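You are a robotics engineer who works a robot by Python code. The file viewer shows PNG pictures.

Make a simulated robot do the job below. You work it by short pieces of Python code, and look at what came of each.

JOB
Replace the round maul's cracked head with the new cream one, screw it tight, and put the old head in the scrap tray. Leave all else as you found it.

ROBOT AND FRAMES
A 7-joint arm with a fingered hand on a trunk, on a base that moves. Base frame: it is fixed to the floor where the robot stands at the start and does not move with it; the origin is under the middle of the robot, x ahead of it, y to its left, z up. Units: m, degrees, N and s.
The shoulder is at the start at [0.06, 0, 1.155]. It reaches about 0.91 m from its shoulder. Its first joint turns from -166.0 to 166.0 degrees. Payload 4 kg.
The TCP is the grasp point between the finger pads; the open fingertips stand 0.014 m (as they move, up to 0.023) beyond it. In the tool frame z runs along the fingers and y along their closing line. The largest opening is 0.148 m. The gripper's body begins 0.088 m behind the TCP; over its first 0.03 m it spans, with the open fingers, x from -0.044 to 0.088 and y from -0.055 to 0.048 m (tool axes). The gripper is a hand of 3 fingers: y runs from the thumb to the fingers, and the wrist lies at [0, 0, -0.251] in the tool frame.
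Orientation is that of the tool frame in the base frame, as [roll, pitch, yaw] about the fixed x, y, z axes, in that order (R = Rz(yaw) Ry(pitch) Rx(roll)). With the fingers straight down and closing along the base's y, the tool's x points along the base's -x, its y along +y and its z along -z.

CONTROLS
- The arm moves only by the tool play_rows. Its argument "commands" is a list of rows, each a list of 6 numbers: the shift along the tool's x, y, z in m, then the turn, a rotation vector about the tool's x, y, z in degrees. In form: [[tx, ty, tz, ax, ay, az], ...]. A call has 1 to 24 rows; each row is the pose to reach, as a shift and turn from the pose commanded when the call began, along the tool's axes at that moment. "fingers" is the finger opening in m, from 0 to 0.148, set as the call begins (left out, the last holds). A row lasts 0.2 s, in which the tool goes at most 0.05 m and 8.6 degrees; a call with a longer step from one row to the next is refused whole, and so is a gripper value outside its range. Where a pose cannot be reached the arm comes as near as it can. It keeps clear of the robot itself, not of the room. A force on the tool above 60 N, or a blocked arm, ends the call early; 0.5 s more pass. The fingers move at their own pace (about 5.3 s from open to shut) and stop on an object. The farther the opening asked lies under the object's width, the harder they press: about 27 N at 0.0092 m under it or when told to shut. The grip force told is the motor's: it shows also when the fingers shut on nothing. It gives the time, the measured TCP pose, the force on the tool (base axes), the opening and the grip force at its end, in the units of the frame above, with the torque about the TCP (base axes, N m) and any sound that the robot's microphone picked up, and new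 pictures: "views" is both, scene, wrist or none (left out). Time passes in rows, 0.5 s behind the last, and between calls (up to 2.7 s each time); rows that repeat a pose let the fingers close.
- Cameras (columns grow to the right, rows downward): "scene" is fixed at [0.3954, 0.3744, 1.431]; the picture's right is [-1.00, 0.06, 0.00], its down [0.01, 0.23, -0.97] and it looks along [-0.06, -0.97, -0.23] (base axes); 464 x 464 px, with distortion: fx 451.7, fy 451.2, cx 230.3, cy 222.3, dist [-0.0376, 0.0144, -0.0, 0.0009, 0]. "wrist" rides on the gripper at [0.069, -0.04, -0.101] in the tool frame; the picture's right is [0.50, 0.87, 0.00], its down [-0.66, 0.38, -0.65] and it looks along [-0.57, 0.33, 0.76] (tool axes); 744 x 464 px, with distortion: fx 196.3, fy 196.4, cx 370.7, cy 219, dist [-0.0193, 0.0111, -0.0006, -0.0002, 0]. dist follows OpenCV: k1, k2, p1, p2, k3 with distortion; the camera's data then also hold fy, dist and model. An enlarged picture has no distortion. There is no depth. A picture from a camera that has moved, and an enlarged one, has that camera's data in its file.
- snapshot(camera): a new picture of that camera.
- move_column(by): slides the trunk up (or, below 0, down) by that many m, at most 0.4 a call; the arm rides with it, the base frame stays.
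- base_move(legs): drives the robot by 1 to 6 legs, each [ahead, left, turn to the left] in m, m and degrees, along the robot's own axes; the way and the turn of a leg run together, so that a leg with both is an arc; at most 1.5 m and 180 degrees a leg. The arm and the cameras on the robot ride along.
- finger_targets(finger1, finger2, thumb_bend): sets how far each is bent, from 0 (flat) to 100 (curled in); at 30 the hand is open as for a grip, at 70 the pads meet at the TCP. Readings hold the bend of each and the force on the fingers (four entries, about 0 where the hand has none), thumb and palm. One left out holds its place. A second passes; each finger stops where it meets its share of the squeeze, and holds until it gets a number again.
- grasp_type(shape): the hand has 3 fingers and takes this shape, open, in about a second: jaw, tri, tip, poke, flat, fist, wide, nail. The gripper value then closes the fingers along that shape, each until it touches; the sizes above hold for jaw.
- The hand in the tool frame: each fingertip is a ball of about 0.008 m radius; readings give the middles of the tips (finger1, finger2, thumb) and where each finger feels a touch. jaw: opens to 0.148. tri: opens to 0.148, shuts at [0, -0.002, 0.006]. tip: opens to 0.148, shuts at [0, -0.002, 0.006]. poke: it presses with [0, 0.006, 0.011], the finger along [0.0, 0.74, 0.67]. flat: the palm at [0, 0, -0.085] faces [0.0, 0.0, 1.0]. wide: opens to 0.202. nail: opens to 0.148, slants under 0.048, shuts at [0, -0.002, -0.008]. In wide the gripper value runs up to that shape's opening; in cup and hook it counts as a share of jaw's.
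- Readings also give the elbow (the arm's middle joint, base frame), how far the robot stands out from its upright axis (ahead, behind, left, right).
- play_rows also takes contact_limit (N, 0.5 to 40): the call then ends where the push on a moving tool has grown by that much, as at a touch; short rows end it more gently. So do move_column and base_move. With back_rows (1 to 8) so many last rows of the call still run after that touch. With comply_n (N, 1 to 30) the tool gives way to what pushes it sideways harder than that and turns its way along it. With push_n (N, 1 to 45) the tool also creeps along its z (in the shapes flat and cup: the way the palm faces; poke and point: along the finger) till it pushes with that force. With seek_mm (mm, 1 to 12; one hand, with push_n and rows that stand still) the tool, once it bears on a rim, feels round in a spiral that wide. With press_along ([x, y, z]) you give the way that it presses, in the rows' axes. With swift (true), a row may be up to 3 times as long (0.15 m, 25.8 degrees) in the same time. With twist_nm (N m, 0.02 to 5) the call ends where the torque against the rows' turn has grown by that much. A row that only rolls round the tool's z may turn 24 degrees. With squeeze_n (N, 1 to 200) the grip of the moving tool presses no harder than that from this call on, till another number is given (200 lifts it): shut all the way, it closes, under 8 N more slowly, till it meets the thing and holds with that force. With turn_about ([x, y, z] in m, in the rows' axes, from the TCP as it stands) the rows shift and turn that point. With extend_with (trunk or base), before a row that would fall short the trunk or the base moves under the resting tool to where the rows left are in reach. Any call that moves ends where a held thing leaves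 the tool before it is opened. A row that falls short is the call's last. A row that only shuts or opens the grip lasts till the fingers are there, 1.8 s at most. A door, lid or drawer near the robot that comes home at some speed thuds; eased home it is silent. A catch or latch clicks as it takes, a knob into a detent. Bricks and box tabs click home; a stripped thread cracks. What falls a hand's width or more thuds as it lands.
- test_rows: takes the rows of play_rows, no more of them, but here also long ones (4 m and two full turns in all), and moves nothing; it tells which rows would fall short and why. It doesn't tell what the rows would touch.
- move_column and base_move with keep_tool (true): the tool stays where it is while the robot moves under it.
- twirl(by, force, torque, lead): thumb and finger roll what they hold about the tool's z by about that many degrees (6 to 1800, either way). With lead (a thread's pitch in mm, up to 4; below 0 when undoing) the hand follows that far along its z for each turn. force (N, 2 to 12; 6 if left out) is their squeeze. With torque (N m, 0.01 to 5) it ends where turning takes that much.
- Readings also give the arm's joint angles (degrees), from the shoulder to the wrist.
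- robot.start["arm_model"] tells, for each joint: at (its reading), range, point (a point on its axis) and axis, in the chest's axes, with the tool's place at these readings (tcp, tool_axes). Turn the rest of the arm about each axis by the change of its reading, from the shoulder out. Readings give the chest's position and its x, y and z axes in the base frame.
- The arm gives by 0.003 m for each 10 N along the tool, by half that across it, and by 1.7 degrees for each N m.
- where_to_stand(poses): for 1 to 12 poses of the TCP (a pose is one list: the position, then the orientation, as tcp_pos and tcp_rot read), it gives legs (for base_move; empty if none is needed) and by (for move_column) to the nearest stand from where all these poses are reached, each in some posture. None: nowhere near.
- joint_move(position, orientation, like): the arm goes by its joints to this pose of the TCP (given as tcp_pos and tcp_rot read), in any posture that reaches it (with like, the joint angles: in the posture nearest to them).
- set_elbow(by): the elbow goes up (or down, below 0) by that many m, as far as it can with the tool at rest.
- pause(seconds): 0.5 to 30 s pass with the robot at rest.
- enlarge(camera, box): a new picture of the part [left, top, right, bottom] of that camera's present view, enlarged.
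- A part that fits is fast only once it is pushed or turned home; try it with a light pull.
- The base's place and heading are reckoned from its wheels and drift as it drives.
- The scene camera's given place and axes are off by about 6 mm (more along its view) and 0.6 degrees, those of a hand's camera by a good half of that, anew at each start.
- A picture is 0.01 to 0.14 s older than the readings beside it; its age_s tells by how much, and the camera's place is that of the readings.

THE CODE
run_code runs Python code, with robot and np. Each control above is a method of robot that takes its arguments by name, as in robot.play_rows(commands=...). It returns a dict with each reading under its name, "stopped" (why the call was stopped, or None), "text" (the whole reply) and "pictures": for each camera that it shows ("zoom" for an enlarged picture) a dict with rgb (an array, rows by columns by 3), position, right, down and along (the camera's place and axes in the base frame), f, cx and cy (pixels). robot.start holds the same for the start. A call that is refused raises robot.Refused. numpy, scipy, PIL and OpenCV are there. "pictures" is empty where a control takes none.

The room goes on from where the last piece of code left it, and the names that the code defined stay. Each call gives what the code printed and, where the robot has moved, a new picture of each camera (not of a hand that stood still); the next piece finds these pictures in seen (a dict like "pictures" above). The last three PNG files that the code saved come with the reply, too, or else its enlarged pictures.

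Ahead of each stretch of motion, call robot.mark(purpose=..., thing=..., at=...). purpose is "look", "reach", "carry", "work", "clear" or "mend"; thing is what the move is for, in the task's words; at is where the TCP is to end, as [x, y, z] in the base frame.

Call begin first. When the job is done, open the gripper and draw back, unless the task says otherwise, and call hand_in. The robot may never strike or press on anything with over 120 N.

Request:
begin()

```text
The code runs in /workdir/runs/start0.
clock: 0.0
tcp_pos: [0.07, -0.297, 1.3186]
tcp_rot: [180.0, 0.1, -179.9]
wrist_force: [-0.1, 0.0, -0.7]
moment: [-0.02, 0.0, 0.01]
finger_gap: 0.1478
gripper_force: 0.1
shape: jaw
bend: [30.0, 30.0, 30.0]
finger forces: [0.0, 0.0, 0.0, 0.0, 0.0, 0.0]
fingertips: [[0.0715, 0.0411, 0.0057], [-0.0707, 0.041, 0.0061], [-0.0003, -0.0815, 0.0057]]
joint angles: [-3.1, -30.4, -55.3, 92.3, -25.5, 104.7, -145.0]
elbow: [-0.0897, -0.0394, 1.4543]
trunk travel left (down, up): [-0.59, 0.0]
robot x, y, heading: [0.0019, -0.001, 0.0]
stands out: [0.261, 0.285, 0.321, 0.388]
chest position: [-0.0002, 0.0013, 1.155]
chest axes: [[1.0, 0.0, 0.0001], [0.0, 1.0, 0.0], [-0.0001, 0.0, 1.0]]
at 0 s; pictures: scene, wrist
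```

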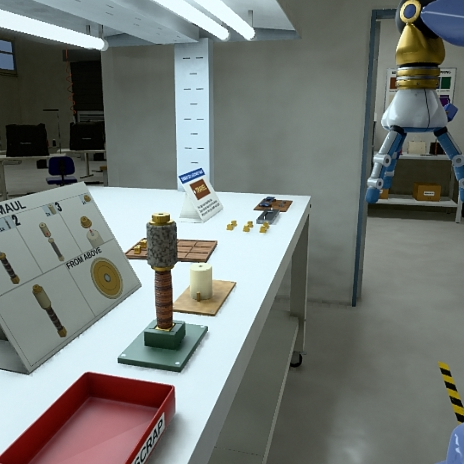

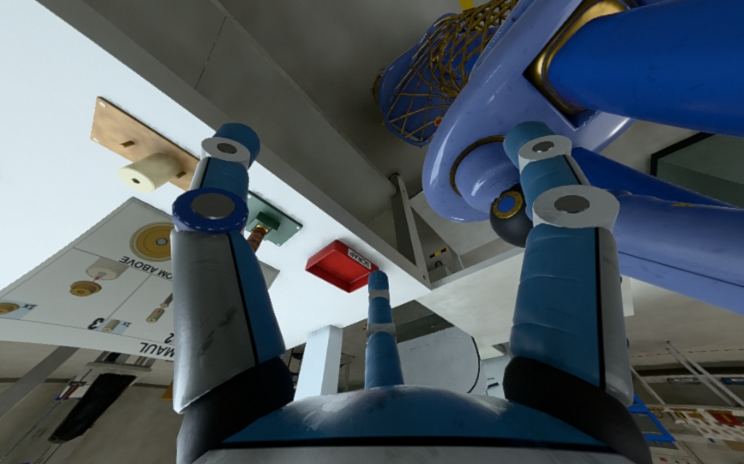

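```python
print(robot.start.keys())
print(robot.start['arm_model'])
for k,v in robot.start['pictures'].items():
    print(k,{a:b for a,b in v.items() if a!='rgb'})
z1=robot.enlarge(camera='scene',box=[0,175,150,375])
z2=robot.enlarge(camera='scene',box=[110,200,250,380])
z3=robot.enlarge(camera='scene',box=[125,200,205,280])
print(z1['text'])
print({a:b for a,b in z1['pictures']['zoom'].items() if a!='rgb'})
```

```text
dict_keys(['stopped', 'text', 'clock', 'tcp_pos', 'tcp_rot', 'wrist_force', 'moment', 'finger_gap', 'gripper_force', 'shape', 'bend', 'finger forces', 'fingertips', 'joint angles', 'elbow', 'trunk travel left (down, up)', 'robot x, y, heading', 'stands out', 'chest position', 'chest axes', 'pictures', 'arm_model'])
{'at': [-3.11, -30.39, -55.32, 92.26, -25.47, 104.69, -145.04], 'range': [[-164.0, 164.0], [-84.0, 118.0], [-147.0, 147.0], [2.0, 147.0], [-164.0, 164.0], [-115.0, 115.0], [-172.0, 172.0]], 'point': [[0.0601, 0.0, -0.1617], [0.0601, 0.0, 0.0002], [0.0091, -0.0028, 0.0873], [-0.0904, -0.0383, 0.3011], [-0.0506, -0.1224, 0.3592], [0.0713, -0.2968, 0.4149], [0.0712, -0.2968, 0.3449]], 'axis': [[-0.0001, 0.0, -1.0], [-0.0543, 0.9985, 0.0], [-0.505, -0.0275, 0.8627], [0.6775, 0.6067, 0.4159], [0.5543, -0.7928, 0.2535], [0.8196, 0.573, -0.0001], [-0.0001, 0.0, -1.0]], 'slides': [False, False, False, False, False, False, False], 'tcp': [0.0712, -0.2968, 0.1643], 'tool_axes': [[-1.0, 0.0001, 0.0001], [0.0001, 1.0, 0.0], [-0.0001, 0.0, -1.0]]}
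scene {'position': array([0.3954, 0.3744, 1.431 ]), 'right': array([-0.998 ,  0.0636,  0.    ]), 'down': array([ 0.0146,  0.2286, -0.9734]), 'along': array([-0.0619, -0.9714, -0.229 ]), 'f': 451.7, 'cx': 230.3, 'cy': 222.3, 'fy': 451.2, 'dist': array([-0.0376,  0.0144, -0.    ,  0.0009,  0.    ]), 'model': 'radial', 'age_s': 0.046}
wrist {'position': array([ 0.0023, -0.3372,  1.4208]), 'right': array([-4.992e-01,  8.665e-01, -4.000e-04]), 'down': array([0.6557, 0.3781, 0.6536]), 'along': array([ 0.5665,  0.326 , -0.7568]), 'f': 196.3, 'cx': 370.7, 'cy': 219.0, 'fy': 196.4, 'dist': array([-0.0193,  0.0111, -0.0006, -0.0002,  0.    ]), 'model': 'radial', 'age_s': 0.054}
2.29 times; it has an f, cx and cy of its own
{'position': array([0.3954, 0.3744, 1.431 ]), 'right': array([-0.998 ,  0.0636,  0.    ]), 'down': array([ 0.0146,  0.2286, -0.9734]), 'along': array([-0.0619, -0.9714, -0.229 ]), 'f': 1033.6, 'cx': 570.0, 'cy': 109.4, 'age_s': 0.046}
at 0 s; pictures: 002_zoom.png, 003_zoom.png, 004_zoom.png
```

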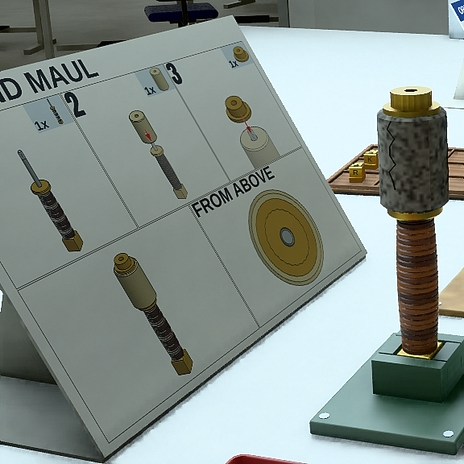

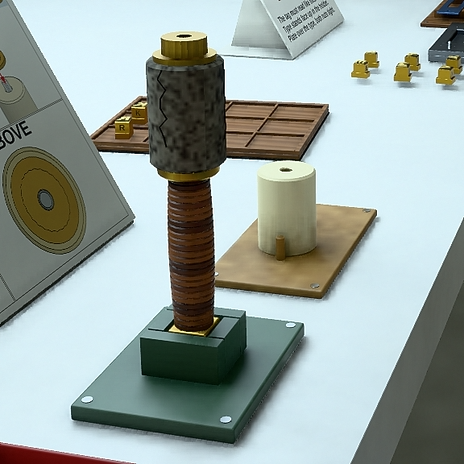

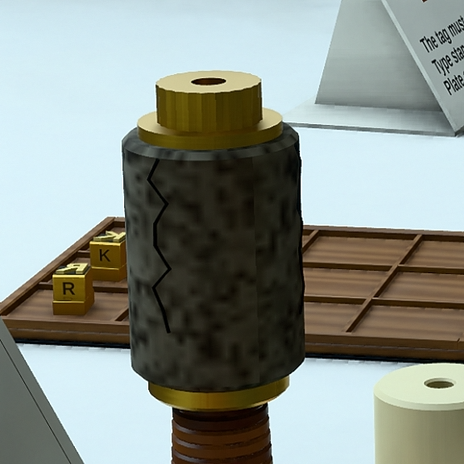

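```python
w1=robot.enlarge(camera='wrist',box=[70,80,230,240])
w2=robot.enlarge(camera='wrist',box=[225,170,385,330])
w3=robot.enlarge(camera='wrist',box=[0,180,200,380])
for w in (w1,w2,w3): print({a:b for a,b in w['pictures']['zoom'].items() if a!='rgb'}, w['pictures']['zoom']['rgb'].shape)
```

```text
{'position': array([ 0.0023, -0.3372,  1.4208]), 'right': array([-4.992e-01,  8.665e-01, -4.000e-04]), 'down': array([0.6557, 0.3781, 0.6536]), 'along': array([ 0.5665,  0.326 , -0.7568]), 'f': 562.8, 'cx': 999.7, 'cy': 400.8, 'age_s': 0.054} (462, 744, 3)
{'position': array([ 0.0023, -0.3372,  1.4208]), 'right': array([-4.992e-01,  8.665e-01, -4.000e-04]), 'down': array([0.6557, 0.3781, 0.6536]), 'along': array([ 0.5665,  0.326 , -0.7568]), 'f': 562.2, 'cx': 561.7, 'cy': 140.9, 'age_s': 0.054} (462, 744, 3)
{'position': array([ 0.0023, -0.3372,  1.4208]), 'right': array([-4.992e-01,  8.665e-01, -4.000e-04]), 'down': array([0.6557, 0.3781, 0.6536]), 'along': array([ 0.5665,  0.326 , -0.7568]), 'f': 450.8, 'cx': 917.2, 'cy': 89.9, 'age_s': 0.054} (462, 744, 3)
at 0 s; pictures: 005_zoom.png, 006_zoom.png, 007_zoom.png
```

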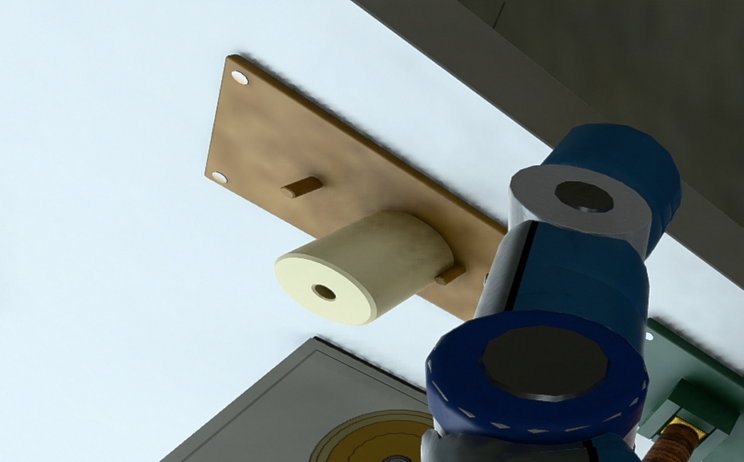

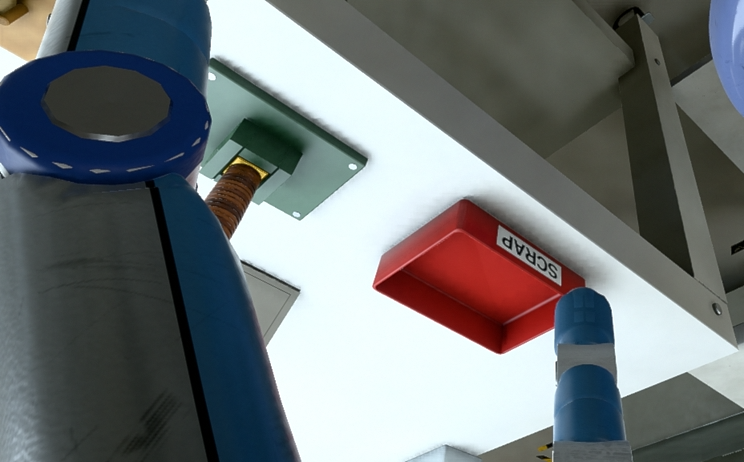

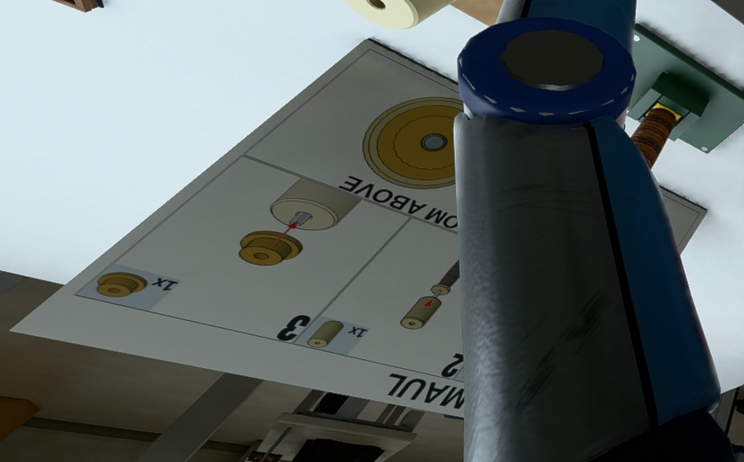

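```python
z4=robot.enlarge(camera='scene',box=[30,180,110,260])
z5=robot.enlarge(camera='scene',box=[165,245,245,325])
z6=robot.enlarge(camera='scene',box=[0,280,220,464])
for w in (z4,z5,z6): print({a:b for a,b in w['pictures']['zoom'].items() if a!='rgb'}, w['pictures']['zoom']['rgb'].shape)
```

```text
{'position': array([0.3954, 0.3744, 1.431 ]), 'right': array([-0.998 ,  0.0636,  0.    ]), 'down': array([ 0.0146,  0.2286, -0.9734]), 'along': array([-0.0619, -0.9714, -0.229 ]), 'f': 2577.5, 'cx': 1152.5, 'cy': 245.2, 'age_s': 0.046} (464, 464, 3)
{'position': array([0.3954, 0.3744, 1.431 ]), 'right': array([-0.998 ,  0.0636,  0.    ]), 'down': array([ 0.0146,  0.2286, -0.9734]), 'along': array([-0.0619, -0.9714, -0.229 ]), 'f': 2608.0, 'cx': 378.5, 'cy': -131.5, 'age_s': 0.046} (464, 464, 3)
{'position': array([0.3954, 0.3744, 1.431 ]), 'right': array([-0.998 ,  0.0636,  0.    ]), 'down': array([ 0.0146,  0.2286, -0.9734]), 'along': array([-0.0619, -0.9714, -0.229 ]), 'f': 934.0, 'cx': 485.2, 'cy': -51.2, 'age_s': 0.046} (464, 464, 3)
at 0 s; pictures: 008_zoom.png, 009_zoom.png, 010_zoom.png
```

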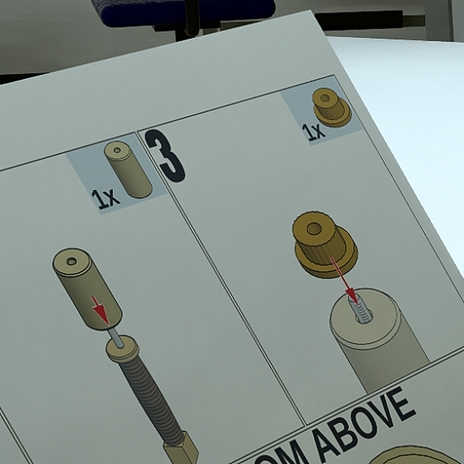

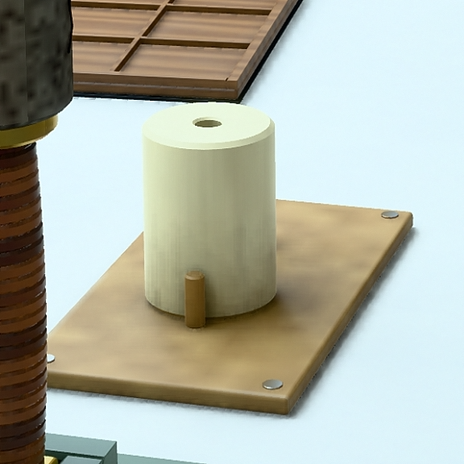

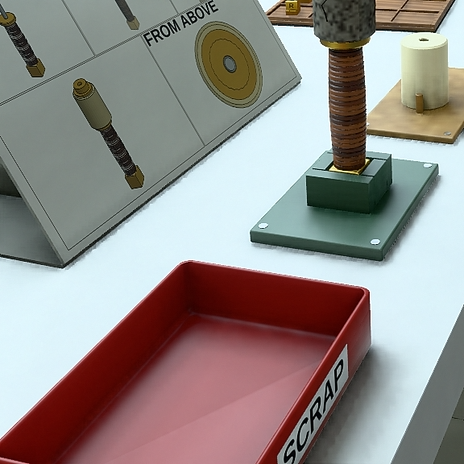

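```python
import cv2
from scipy.spatial.transform import Rotation as Rot
from PIL import Image
np.set_printoptions(precision=4,suppress=True)
def P(r): return r['pictures']['zoom'] if 'pictures' in r else r
def ray(p,u,v):
    p=P(p)
    if 'dist' in p and p.get('dist') is not None:
        K=np.array([[p['f'],0,p['cx']],[0,p.get('fy',p['f']),p['cy']],[0,0,1]])
        x,y=cv2.undistortPoints(np.array([[[u,v]]],float),K,np.array(p['dist'],float))[0,0]
    else:
        x=(u-p['cx'])/p['f']; y=(v-p['cy'])/p['f']
    d=p['along']+x*p['right']+y*p['down']
    return np.array(p['position']),d/np.linalg.norm(d)
def proj(p,X):
    p=P(p); d=np.array(X)-p['position']
    c=np.array([d@p['right'],d@p['down'],d@p['along']])
    if 'dist' in p and p.get('dist') is not None:
        K=np.array([[p['f'],0,p['cx']],[0,p.get('fy',p['f']),p['cy']],[0,0,1]])
        return cv2.projectPoints(c[None],np.zeros(3),np.zeros(3),K,np.array(p['dist'],float))[0][0,0]
    return np.array([p['cx']+p['f']*c[0]/c[2],p['cy']+p['f']*c[1]/c[2]])
def tri(*rays):
    A=np.zeros((3,3));b=np.zeros(3)
    for o,d in rays:
        M=np.eye(3)-np.outer(d,d);A+=M;b+=M@o
    X=np.linalg.solve(A,b)
    return X,[round(float(np.linalg.norm((np.eye(3)-np.outer(d,d))@(X-o))),4) for o,d in rays]
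def onz(r,z):
    o,d=r; return o+d*(z-o[2])/d[2]
print('new head top',tri(ray(z5,207.5,122.5),ray(w1,324,292)))
print('near peg top',tri(ray(z5,195,274),ray(w1,441,281)))
print('board far-front screw',tri(ray(z5,390,214),ray(w1,239.5,77)))
print('green screw near-front',tri(ray(z2,225,420),ray(w2,352.5,166.5)))
print('green screw near-back',tri(ray(z2,87,399),ray(w2,296,214)))
print('green screw far-front',tri(ray(z2,291,324),ray(w2,212,77)))
print('tray top far-back',tri(ray(z6,184,260),ray(w2,373,287)))
print('tray top far-front',tri(ray(z6,368,290),ray(w2,460,229)))
print('card corner far',tri(ray(z1,366,254),ray(w1,314,337)))
print('card corner near',tri(ray(z1,105,460),ray(w2,300,291)))
```

```text
new head top (array([ 0.3998, -0.6382,  1.0854]), [0.0018, 0.0018])
near peg top (array([ 0.4052, -0.6055,  1.0326]), [0.0022, 0.0022])
board far-front screw (array([ 0.3185, -0.725 ,  1.0103]), [0.0028, 0.0028])
green screw near-front (array([ 0.4411, -0.3264,  1.0159]), [0.0022, 0.0022])
green screw near-back (array([ 0.5381, -0.3584,  1.0172]), [0.0015, 0.0015])
green screw far-front (array([ 0.3962, -0.4632,  1.0166]), [0.0026, 0.0026])
tray top far-back (array([ 0.5761, -0.2532,  1.0503]), [0.0016, 0.0016])
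tray top far-front (array([ 0.4382, -0.2077,  1.0487]), [0.0028, 0.0028])
card corner far (array([ 0.5527, -0.7235,  1.0079]), [0.002, 0.002])
card corner near (array([ 0.6907, -0.3206,  1.0096]), [0.0002, 0.0002])
at 0 s; pictures: none, as the robot has not moved
```

```python
def onaxis(r,xy):
    o,d=r; t=((np.array(xy)-o[:2])@d[:2])/(d[:2]@d[:2]); return o+d*t
ax=(0.467,-0.411)
for n,p,u,v in [('nut top',z3,209,81),('nut L',z3,156,84),('nut R',z3,262,84),('flange L',z3,138,121),('flange R',z3,283,119),('flange Lb',z3,139,136),('head L',z3,122,147),('head R',z3,299,142),('head Lb',z3,131,365),('head Rb',z3,305,360),('collar L',z3,149,390),('collar R',z3,289,388),('handle base',z2,194,324)]:
    print(n,onaxis(ray(p,u,v),ax))
ax2=(0.3998,-0.6382)
for n,p,u,v in [('top',z5,207.5,122.5),('L',z5,143,130),('R',z5,275,130),('Lb',z5,146,292),('Rb',z5,277,292)]:
    print(n,onaxis(ray(p,u,v),ax2))
print('far peg top',onz(ray(w1,288,192),1.0326), 'base',onz(ray(w1,316,181),1.012))
print('near peg base',onaxis(ray(z5,196,324),(0.4052,-0.6055)), 'w',onaxis(ray(z5,185,300),(0.4052,-0.6055)),onaxis(ray(z5,206,300),(0.4052,-0.6055)))
print('hole',onaxis(ray(z5,193,122),ax2),onaxis(ray(z5,222,122),ax2))
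for n,u,v in [('tray near-back',501,352),('tray near-front',563,296)]: print(n,onz(ray(w2,u,v),1.049))
S=robot.start['pictures']
for u,v in [(310,196),(188,463)]: print('edge',onz(ray(S['scene'],u,v),1.005))
for u,v in [(60,0),(431,290)]: print('edge',onz(ray(S['wrist'],u,v),1.005))
print('card top far',tri(ray(z1,232,15),ray(w3,10,331)))
```

```text
nut top [ 0.4681 -0.4109  1.2629]
nut L [ 0.484  -0.4091  1.2625]
nut R [ 0.4522 -0.4121  1.2615]
flange L [ 0.4898 -0.4082  1.2513]
flange R [ 0.4461 -0.4123  1.2503]
flange Lb [ 0.4897 -0.4083  1.2465]
head L [ 0.4949 -0.4074  1.2434]
head R [ 0.4414 -0.4125  1.2429]
head Lb [ 0.4951 -0.4074  1.1735]
head Rb [ 0.4415 -0.4125  1.1723]
collar L [ 0.49   -0.4082  1.1649]
collar R [ 0.4467 -0.4123  1.1632]
handle base [ 0.4686 -0.4109  1.0469]
top [ 0.4007 -0.6382  1.0871]
L [ 0.4269 -0.6374  1.0847]
R [ 0.3732 -0.6376  1.0834]
Lb [ 0.4271 -0.6373  1.0144]
Rb [ 0.373  -0.6376  1.0128]
far peg top [ 0.3733 -0.6909  1.0326] base [ 0.3728 -0.6905  1.012 ]
near peg base [ 0.4064 -0.6055  1.0132] w [ 0.4106 -0.6054  1.0237] [ 0.4022 -0.6055  1.0234]
hole [ 0.4066 -0.6381  1.0874] [ 0.3948 -0.6382  1.0871]
tray near-back [ 0.6324 -0.065   1.049 ]
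tray near-front [ 0.4836 -0.0584  1.049 ]
edge [-0.1958 -2.0338  1.005 ]
edge [ 0.4184 -0.1085  1.005 ]
edge [ 0.1819 -0.7302  1.005 ]
edge [0.523  0.2476 1.005 ]
card top far (array([ 0.694 , -0.7747,  1.2733]), [0.0012, 0.0012])
at 0 s; pictures: none, as the robot has not moved
```

```python
z7=robot.enlarge(camera='scene',box=[90,0,330,240])
poses=[[0.468,-0.411,1.255,180,0,180],[0.468,-0.411,1.35,180,0,180],[0.40,-0.638,1.06,180,0,180],[0.40,-0.638,1.2,180,0,180],[0.535,-0.15,1.06,180,0,180]]
print(robot.where_to_stand(poses=poses)['text'])
print(onz(ray(S['scene'],195,191),1.005))
```

```text
legs: [[0.075, -0.3, 0.0]]
by: 0.0
[ 0.4353 -2.2439  1.005 ]
at 0 s; pictures: scene, wrist, 011_zoom.png
```

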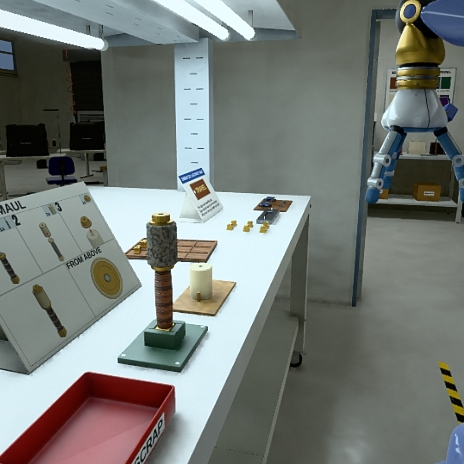

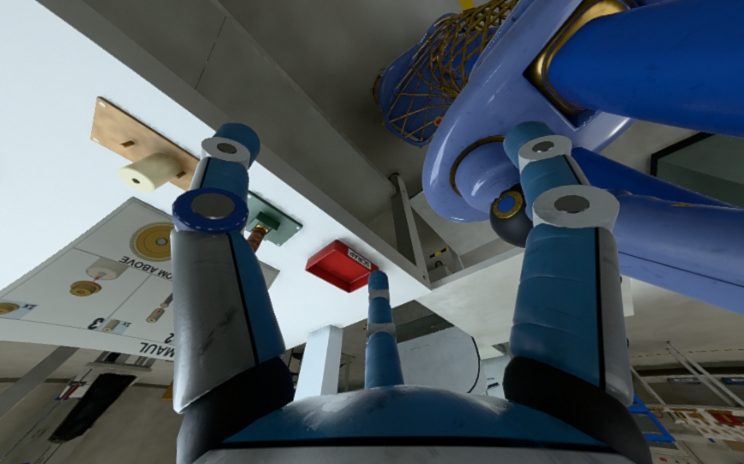

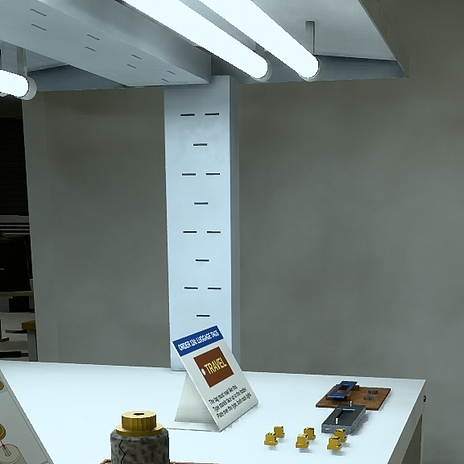

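```python
th=np.radians(-18.2)
N=np.array([np.cos(th),np.sin(th),0]);T=np.array([-np.sin(th),np.cos(th),0])
goal=0.10*N-0.245*T
h=th/2
leg=Rot.from_euler('z',-h).apply(goal)/(np.sin(h)/h)
tcp_after=goal+Rot.from_euler('z',th).apply([0.07,-0.297,1.3186])
print(goal,leg,tcp_after)
robot.mark(purpose='reach',thing="the maul's brass nut",at=[float(x) for x in tcp_after])
r=robot.base_move(legs=[[float(leg[0]),float(leg[1]),-18.2]])
print(r['text'])
print({a:b for a,b in r['pictures']['scene'].items() if a!='rgb'})
```

```text
[ 0.0185 -0.264   0.    ] [ 0.0602 -0.2588  0.    ] [-0.0078 -0.568   1.3186]
clock: 2.1
tcp_pos: [-0.0021, -0.573, 1.3195]
tcp_rot: [-180.0, 0.1, 162.3]
wrist_force: [-0.4, 0.4, 0.2]
moment: [-0.01, -0.01, 0.01]
finger_gap: 0.1478
gripper_force: 0.1
shape: jaw
bend: [30.0, 30.0, 30.0]
finger forces: [0.1, 0.0, 0.1, 0.0, 0.1, 0.0]
fingertips: [[0.0715, 0.0411, 0.0057], [-0.0707, 0.041, 0.0061], [-0.0003, -0.0815, 0.0057]]
joint angles: [-3.1, -30.4, -55.3, 92.2, -25.5, 104.7, -145.0]
elbow: [-0.0786, -0.2781, 1.4564]
trunk travel left (down, up): [-0.59, 0.0]
robot x, y, heading: [0.0161, -0.2683, -17.8]
stands out: [0.261, 0.341, 0.322, 0.387]
chest position: [0.0193, -0.2688, 1.1547]
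chest axes: [[0.9527, -0.304, 0.0002], [0.304, 0.9527, -0.0004], [0.0, 0.0004, 1.0]]
{'position': array([0.3954, 0.3744, 1.431 ]), 'right': array([-0.998 ,  0.0636,  0.    ]), 'down': array([ 0.0146,  0.2286, -0.9734]), 'along': array([-0.0619, -0.9714, -0.229 ]), 'f': 451.7, 'cx': 230.3, 'cy': 222.3, 'fy': 451.2, 'dist': array([-0.0376,  0.0144, -0.    ,  0.0009,  0.    ]), 'model': 'radial', 'age_s': 0.045}
at 2 s; pictures: scene, wrist
```

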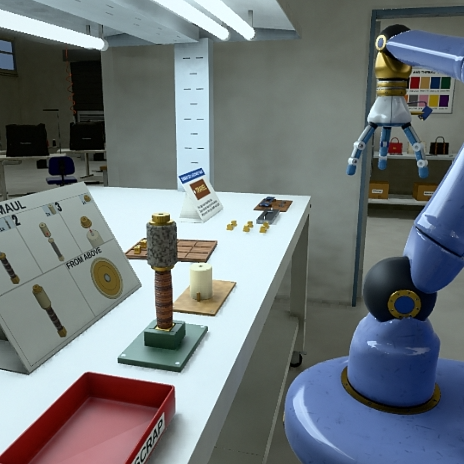

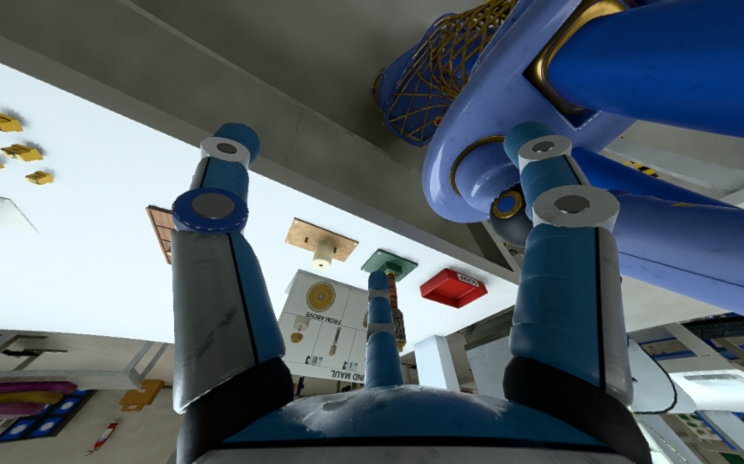

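```python
from scipy.spatial.transform import Slerp
from scipy.interpolate import CubicSpline
last=r
def Rd(yaw): return Rot.from_euler('xyz',[180,0,yaw],degrees=True)
def pose_of(r): return np.array(r['tcp_pos'],float),Rot.from_euler('xyz',r['tcp_rot'],degrees=True)
cmd=list(pose_of(r))
def rel(p,R,base=None):
    p0,R0=base or cmd
    return [float(x) for x in np.r_[R0.inv().apply(np.array(p)-p0),(R0.inv()*R).as_rotvec(degrees=True)]]
def show(r,keys=('clock','stopped','tcp_pos','tcp_rot','wrist_force','moment','finger_gap','gripper_force','bend','finger forces','fingertips','joint angles','elbow')):
    print(r['text'])
def smooth_path(pts,blend=0.03):
    pts=[np.array(p,float) for p in pts]; out=[pts[0]]
    for i in range(1,len(pts)-1):
        a,b,c=pts[i-1],pts[i],pts[i+1]
        la,lc=np.linalg.norm(a-b),np.linalg.norm(c-b)
        bl=blend[i-1] if hasattr(blend,'__len__') else blend
        p0=b+(a-b)/la*min(bl,la/2 if i>1 else la); p2=b+(c-b)/lc*min(bl,lc/2 if i<len(pts)-2 else lc)
        for s in np.linspace(0,1,20): out.append((1-s)**2*p0+2*s*(1-s)*b+s*s*p2)
    out.append(pts[-1]); return np.array(out)
def plan(pts,R1=None,step=0.04,rstep=7.5,blend=0.03,nmin=2):
    path=smooth_path([cmd[0]]+list(pts),blend)
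    s=np.r_[0,np.cumsum(np.linalg.norm(np.diff(path,axis=0),axis=1))]
    R1=cmd[1] if R1 is None else R1
    ang=np.degrees((cmd[1].inv()*R1).magnitude())
    for n in range(nmin,25):
        w=np.minimum(1,np.minimum(np.arange(1,n+1),np.arange(n,0,-1))/2.5); u=np.cumsum(w)/w.sum(); m=w.max()/w.sum()
        if m*s[-1]<=step and m*ang<=rstep: break
    sl=Slerp([0,1],Rot.concatenate([cmd[1],R1]))
    return [(np.array([np.interp(x*s[-1],s,path[:,k]) for k in range(3)]),sl(min(1,x))) for x in u]
def play(poses,verbose=True,**kw):
    global last
    r=robot.play_rows(commands=[rel(p,R) for p,R in poses],**kw); last=r
    if r['stopped'] or any(k in kw for k in ('push_n','comply_n')): cmd[:]=pose_of(r)
    else: cmd[:]=[poses[-1][0].copy(),poses[-1][1]]
    if verbose: print(r['text'])
    return r
def test(poses): print(robot.test_rows(commands=[rel(p,R) for p,R in poses])['text'])
pl=plan([[0.20,-0.52,1.33],[0.385,-0.425,1.325]],Rd(162))
print(len(pl)); test(pl+[(np.array([0.468,-0.411,1.31]),Rd(162)),(np.array([0.468,-0.411,1.26]),Rd(162)),(np.array([0.468,-0.411,1.35]),Rd(162)),(np.array([0.535,-0.15,1.25]),Rd(162)),(np.array([0.535,-0.15,1.06]),Rd(162)),(np.array([0.4,-0.638,1.25]),Rd(162)),(np.array([0.4,-0.638,1.06]),Rd(162))])
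a1=robot.enlarge(camera='wrist',box=[275,205,495,360])
```

```text
13
every row is in reach
fingertips at the last pose, as now bent (base frame): [[0.344, -0.577, 1.053], [0.479, -0.621, 1.053], [0.374, -0.716, 1.053]]
at 2 s; pictures: scene, wrist, 017_zoom.png
```

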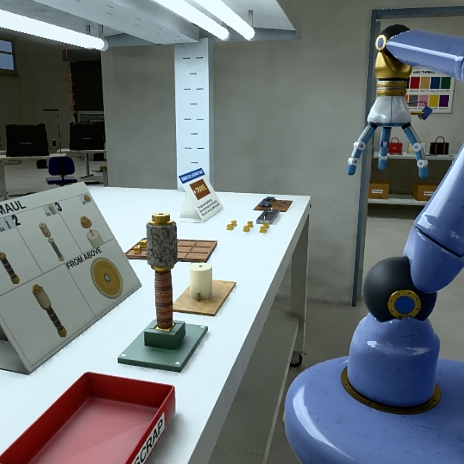

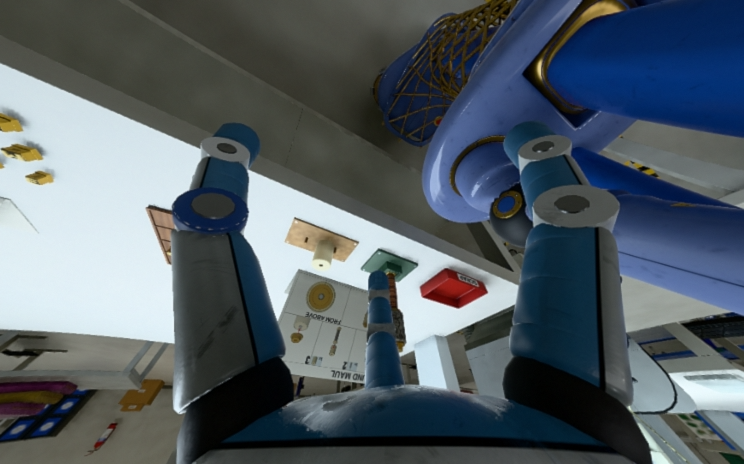

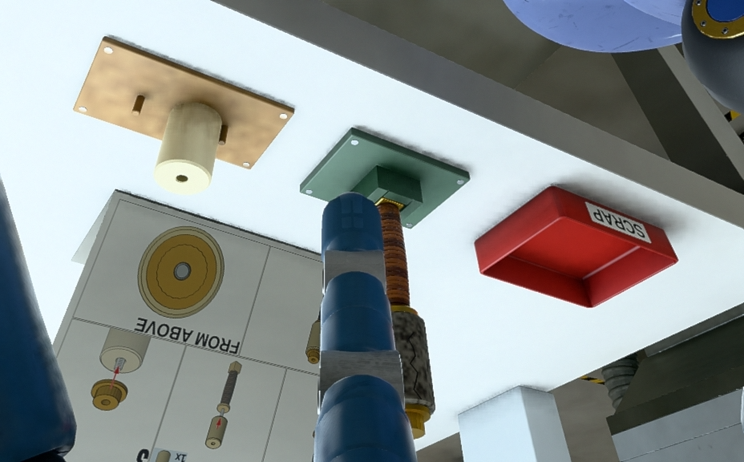

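```python
robot.mark(purpose='reach',thing="the maul's brass nut",at=[0.468,-0.411,1.272])
r=robot.grasp_type(shape='tip')
r=play(plan([[0.20,-0.52,1.33],[0.41,-0.42,1.32]],Rd(162)),fingers=0.07,views='both')
rA=r
print(proj(r['pictures']['wrist'],[0.468,-0.411,1.263]))
```

```text
clock: 6.7
tcp_pos: [0.4089, -0.4199, 1.3204]
tcp_rot: [-180.0, 0.1, 162.3]
wrist_force: [0.0, -0.1, 0.0]
moment: [-0.01, 0.02, 0.01]
finger_gap: 0.0697
gripper_force: 0.1
shape: tip
bend: [51.0, 51.0, 51.0]
finger forces: [0.0, 0.0, 0.0, 0.0, 0.0, 0.0]
fingertips: [[0.0369, 0.0207, 0.0062], [-0.0376, 0.021, 0.0055], [0.0003, -0.0431, 0.0065]]
joint angles: [-13.2, 1.0, -17.8, 81.3, 0.3, 97.7, -94.5]
elbow: [0.1158, -0.2984, 1.4913]
joints allow a turn about the tool's z of: [260.0, -70.0]
trunk travel left (down, up): [-0.59, 0.0]
robot x, y, heading: [0.0162, -0.268, -17.8]
stands out: [0.487, 0.341, 0.321, 0.269]
chest position: [0.0193, -0.2689, 1.1547]
chest axes: [[0.9528, -0.3035, 0.0], [0.3035, 0.9528, 0.0], [0.0, 0.0, 1.0]]
[368.6975 220.5553]
at 7 s; pictures: scene, wrist
```

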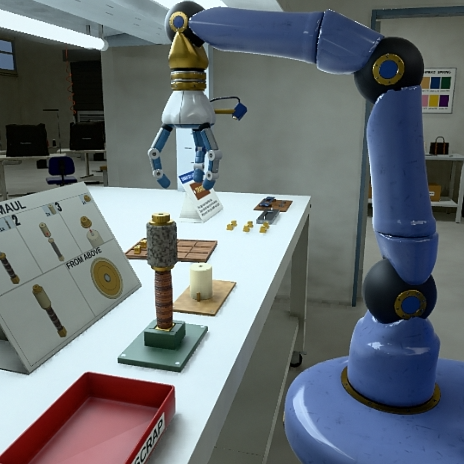

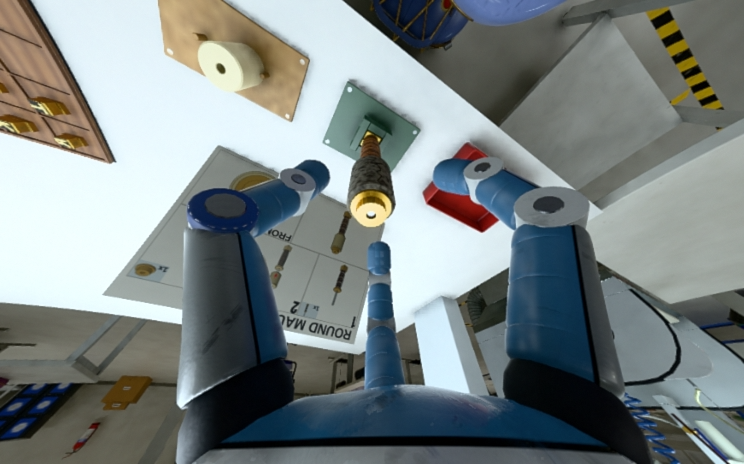

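```python
def zoomat(cam,X,half,src=None):
    p=src or robot.snapshot(camera=cam)['pictures'][cam]
    u,v=proj(p,X); asp=744/464 if cam=='wrist' else 1
    W=744 if cam=='wrist' else 464
    b=[int(round(max(0,u-half*asp))),int(round(max(0,v-half))),int(round(min(W,u+half*asp))),int(round(min(464,v+half)))]
    return robot.enlarge(camera=cam,box=b)['pictures']['zoom']
b1=zoomat('wrist',[0.466,-0.411,1.255],39)
b2=robot.enlarge(camera='wrist',box=[150,0,430,175])['pictures']['zoom']
b3=robot.enlarge(camera='scene',box=[135,150,225,240])['pictures']['zoom']
for b in (b1,b2,b3): print({a:v for a,v in b.items() if a!='rgb'})
```

```text
{'position': array([ 0.3316, -0.4385,  1.4212]), 'right': array([-0.2131,  0.9771, -0.0003]), 'down': array([0.7387, 0.1613, 0.6544]), 'along': array([ 0.6395,  0.1392, -0.7561]), 'f': 1159.8, 'cx': 379.0, 'cy': 260.3, 'age_s': 0.021}
{'position': array([ 0.3316, -0.4385,  1.4212]), 'right': array([-0.2131,  0.9771, -0.0003]), 'down': array([0.7387, 0.1613, 0.6544]), 'along': array([ 0.6395,  0.1392, -0.7561]), 'f': 516.2, 'cx': 585.0, 'cy': 577.6, 'age_s': 0.021}
{'position': array([0.3954, 0.3744, 1.431 ]), 'right': array([-0.998 ,  0.0636,  0.    ]), 'down': array([ 0.0146,  0.2286, -0.9734]), 'along': array([-0.0619, -0.9714, -0.229 ]), 'f': 2320.7, 'cx': 491.1, 'cy': 372.8, 'age_s': 0.047}
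at 7 s; pictures: 023_zoom.png, 024_zoom.png, 025_zoom.png
```

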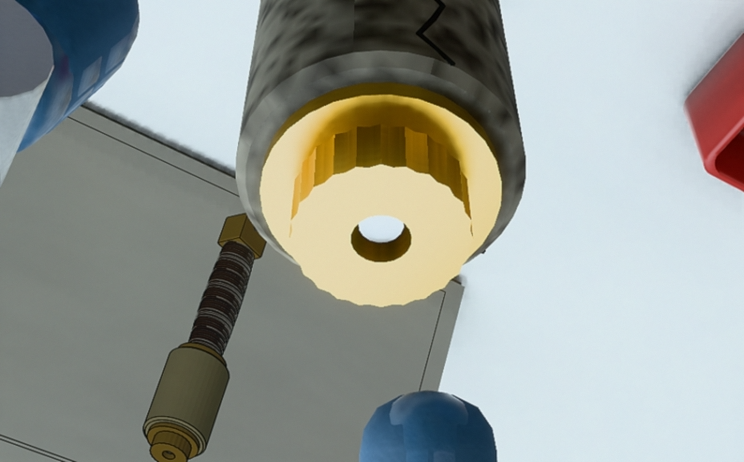

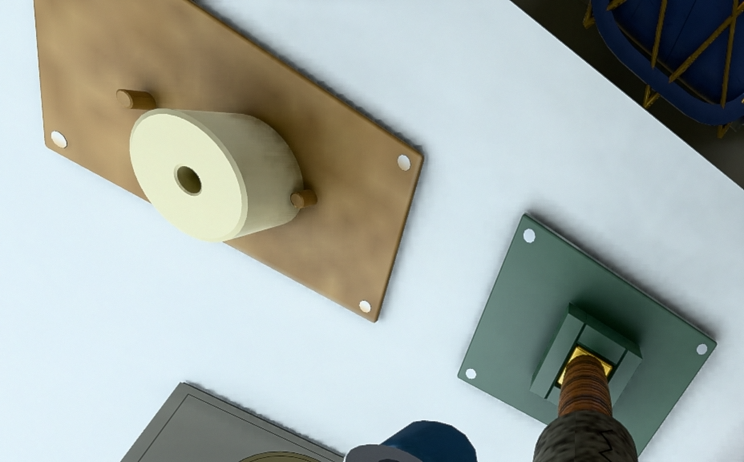

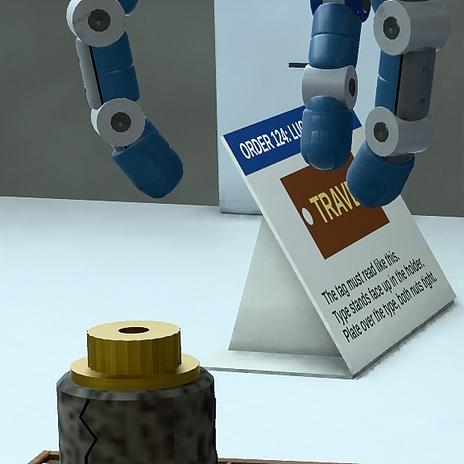

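```python
def tips(r):
    p,R=pose_of(r); return p+R.apply(np.array(r['fingertips']))
for t in tips(rA): print(t,proj(b3,t),proj(b1,t))
print('nut',tri(ray(b1,381,238),ray(b3,134,330)))
print('new head',tri(ray(b2,188,180),ray(z5,207.5,122.5)), tri(ray(b2,188,180),ray(a1,182,178.5)))
print('screw',tri(ray(b2,529,236),ray(a1,354.5,142.5)),tri(ray(b2,701.5,349),ray(a1,460,182)),tri(ray(b2,404,162),ray(a1,283.5,116)),tri(ray(b2,365,306.5),ray(a1,246.5,164)))
def overlay(p,circles=(),balls=(),name='ov.png',sc=2):
    im=cv2.resize(np.ascontiguousarray(P(p)['rgb']).astype(np.uint8),None,fx=sc,fy=sc,interpolation=cv2.INTER_CUBIC)
    for c,rad in circles:
        for a in np.linspace(0,2*np.pi,90):
            u=(proj(p,np.array(c)+rad*np.array([np.cos(a),np.sin(a),0]))+0.5)*sc-0.5
            cv2.circle(im,(int(round(u[0])),int(round(u[1]))),1,(255,0,0),-1)
    for c in balls:
        d=np.array(c)-P(p)['position']; d/=np.linalg.norm(d); e1=np.cross(d,[0,0,1.]);e1/=np.linalg.norm(e1);e2=np.cross(d,e1)
        for a in np.linspace(0,2*np.pi,60):
            u=(proj(p,np.array(c)+0.008*(np.cos(a)*e1+np.sin(a)*e2))+0.5)*sc-0.5
            cv2.circle(im,(int(round(u[0])),int(round(u[1]))),1,(0,255,0),-1)
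    Image.fromarray(im).save(name)
overlay(b3,balls=tips(rA))
```

```text
[ 0.3801 -0.389   1.3141] [390.8459 188.852 ] [750.9425   3.7819]
[ 0.4511 -0.4113  1.315 ] [179.5364 178.4503] [387.038  427.5336]
[ 0.3955 -0.4609  1.3139] [343.6828 159.7327] [33.1959  0.7451]
nut (array([ 0.4657, -0.4096,  1.2611]), [0.0031, 0.0031])
new head (array([ 0.3972, -0.6343,  1.0875]), [0.0035, 0.0035]) (array([ 0.3922, -0.6292,  1.0929]), [0.0011, 0.0011])
screw (array([ 0.3892, -0.4616,  1.0229]), [0.0016, 0.0016]) (array([ 0.4318, -0.3269,  1.0226]), [0.0018, 0.0018]) (array([ 0.3685, -0.5416,  1.0188]), [0.0015, 0.0015]) (array([ 0.4561, -0.5693,  1.0191]), [0.0016, 0.0016])
at 7 s; pictures: ov.png
```

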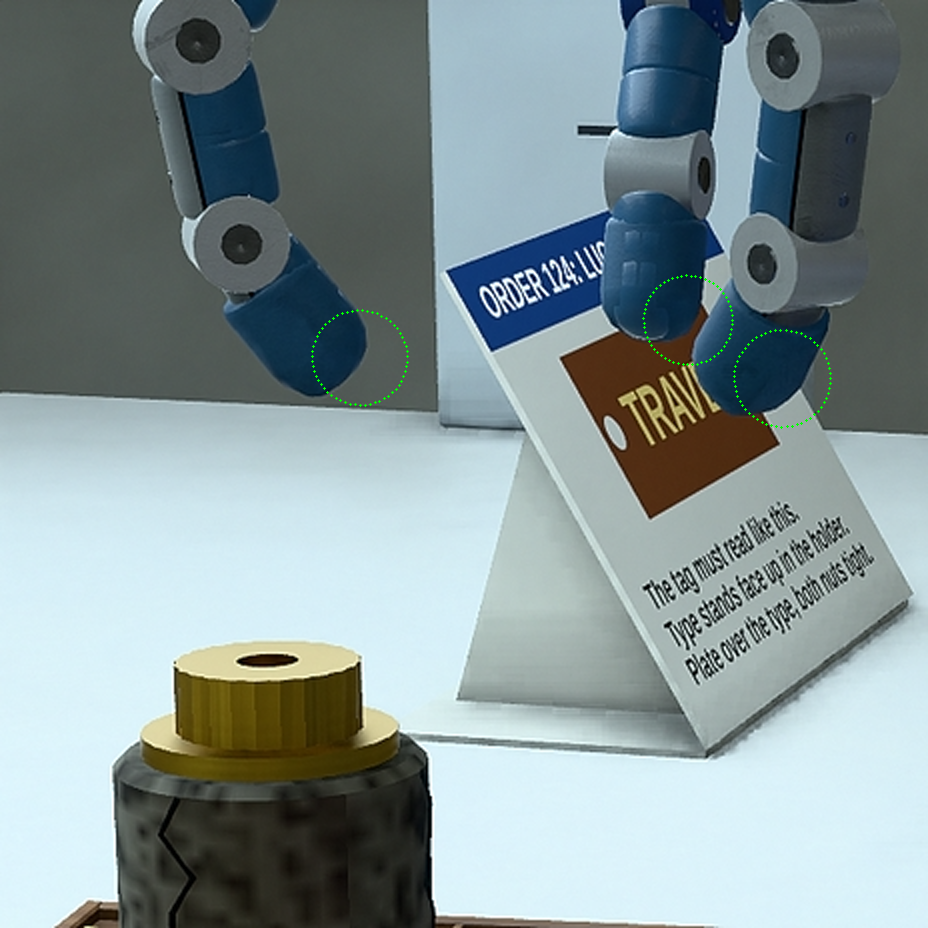

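```python
robot.mark(purpose='reach',thing="the maul's brass nut",at=[0.462,-0.410,1.264])
r=play(plan([[0.462,-0.410,1.305],[0.462,-0.410,1.282]],Rd(72),rstep=8.3,blend=0.02),fingers=0.046,views='both')
rB=r
c1=zoomat('wrist',[0.462,-0.410,1.262],58,r['pictures']['wrist'])
c2=robot.enlarge(camera='scene',box=[122,165,202,245])['pictures']['zoom']
for t in tips(rB): print(t,proj(c2,t),proj(c1,t))
print(proj(c1,[0.462,-0.410,1.260]))
```

```text
clock: 9.5
tcp_pos: [0.4608, -0.4104, 1.2823]
tcp_rot: [-179.9, 0.0, 72.2]
wrist_force: [-0.2, -0.1, -0.5]
moment: [-0.01, 0.03, 0.03]
finger_gap: 0.0462
gripper_force: 0.0
shape: tip
bend: [58.0, 58.0, 57.0]
finger forces: [0.0, 0.0, 0.0, 0.1, 0.0, 0.0]
fingertips: [[0.0273, 0.0151, 0.006], [-0.027, 0.0146, 0.0066], [-0.0004, -0.0311, 0.006]]
joint angles: [-17.2, 8.1, -20.1, 80.1, 2.8, 92.4, -2.4]
elbow: [0.16, -0.3045, 1.4833]
joints allow a turn about the tool's z of: [180.0, -170.0]
trunk travel left (down, up): [-0.59, 0.0]
robot x, y, heading: [0.0161, -0.268, -17.8]
stands out: [0.511, 0.341, 0.322, 0.269]
chest position: [0.0194, -0.2688, 1.1547]
chest axes: [[0.9528, -0.3035, -0.0001], [0.3035, 0.9528, -0.0001], [0.0001, 0.0001, 1.0]]
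[ 0.4835 -0.389   1.2763] [165.844  255.8388] [537.8671 197.5027]
[ 0.4664 -0.4406  1.2757] [238.2141 224.3119] [361.7368 403.0863]
[ 0.4311 -0.4013  1.2764] [345.685  245.2259] [194.0903 202.3978]
[373.2504 226.2891]
at 10 s; pictures: scene, wrist, 027_zoom.png, 028_zoom.png
```

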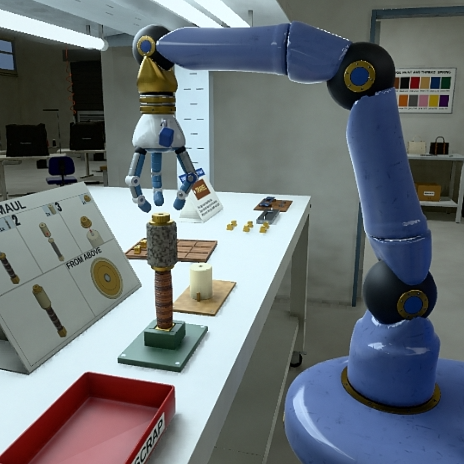

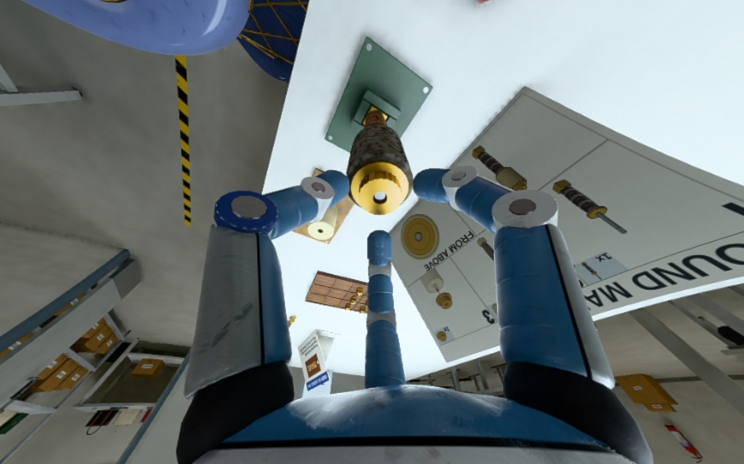

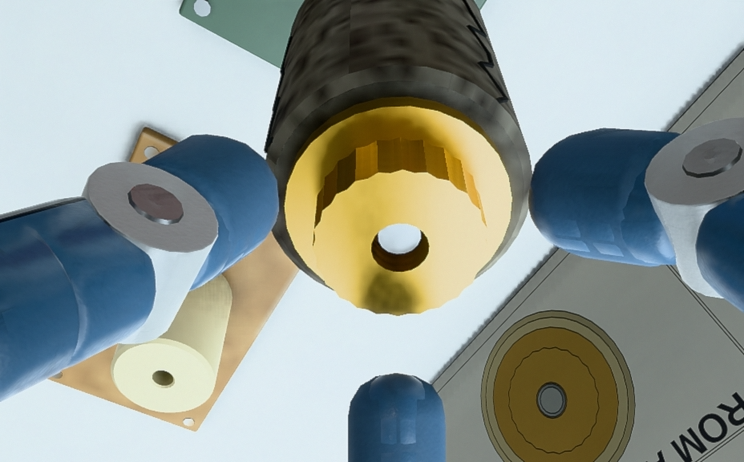

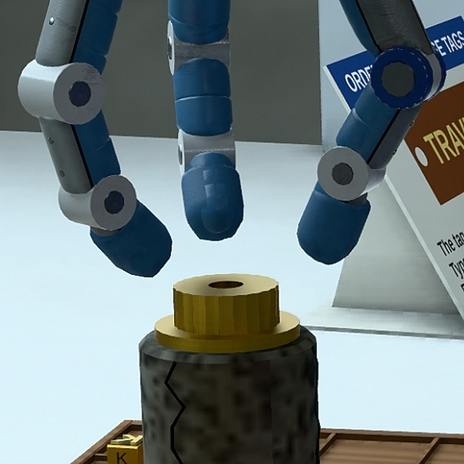

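```python
c3=robot.enlarge(camera='wrist',box=[270,20,490,157])['pictures']['zoom']
overlay(c1,balls=tips(rB),name='ov.png')
Image.fromarray(c3['rgb'].astype(np.uint8)).save('c3.png')
print({a:v for a,v in c1.items() if a!='rgb'})
```

```text
{'position': array([ 0.4436, -0.3326,  1.382 ]), 'right': array([ 0.9775,  0.2107, -0.0026]), 'down': array([ 0.1614, -0.7405,  0.6525]), 'along': array([ 0.1355, -0.6382, -0.7578]), 'f': 777.8, 'cx': 362.5, 'cy': 330.4, 'age_s': 0.041}
at 10 s; pictures: ov.png, c3.png
```

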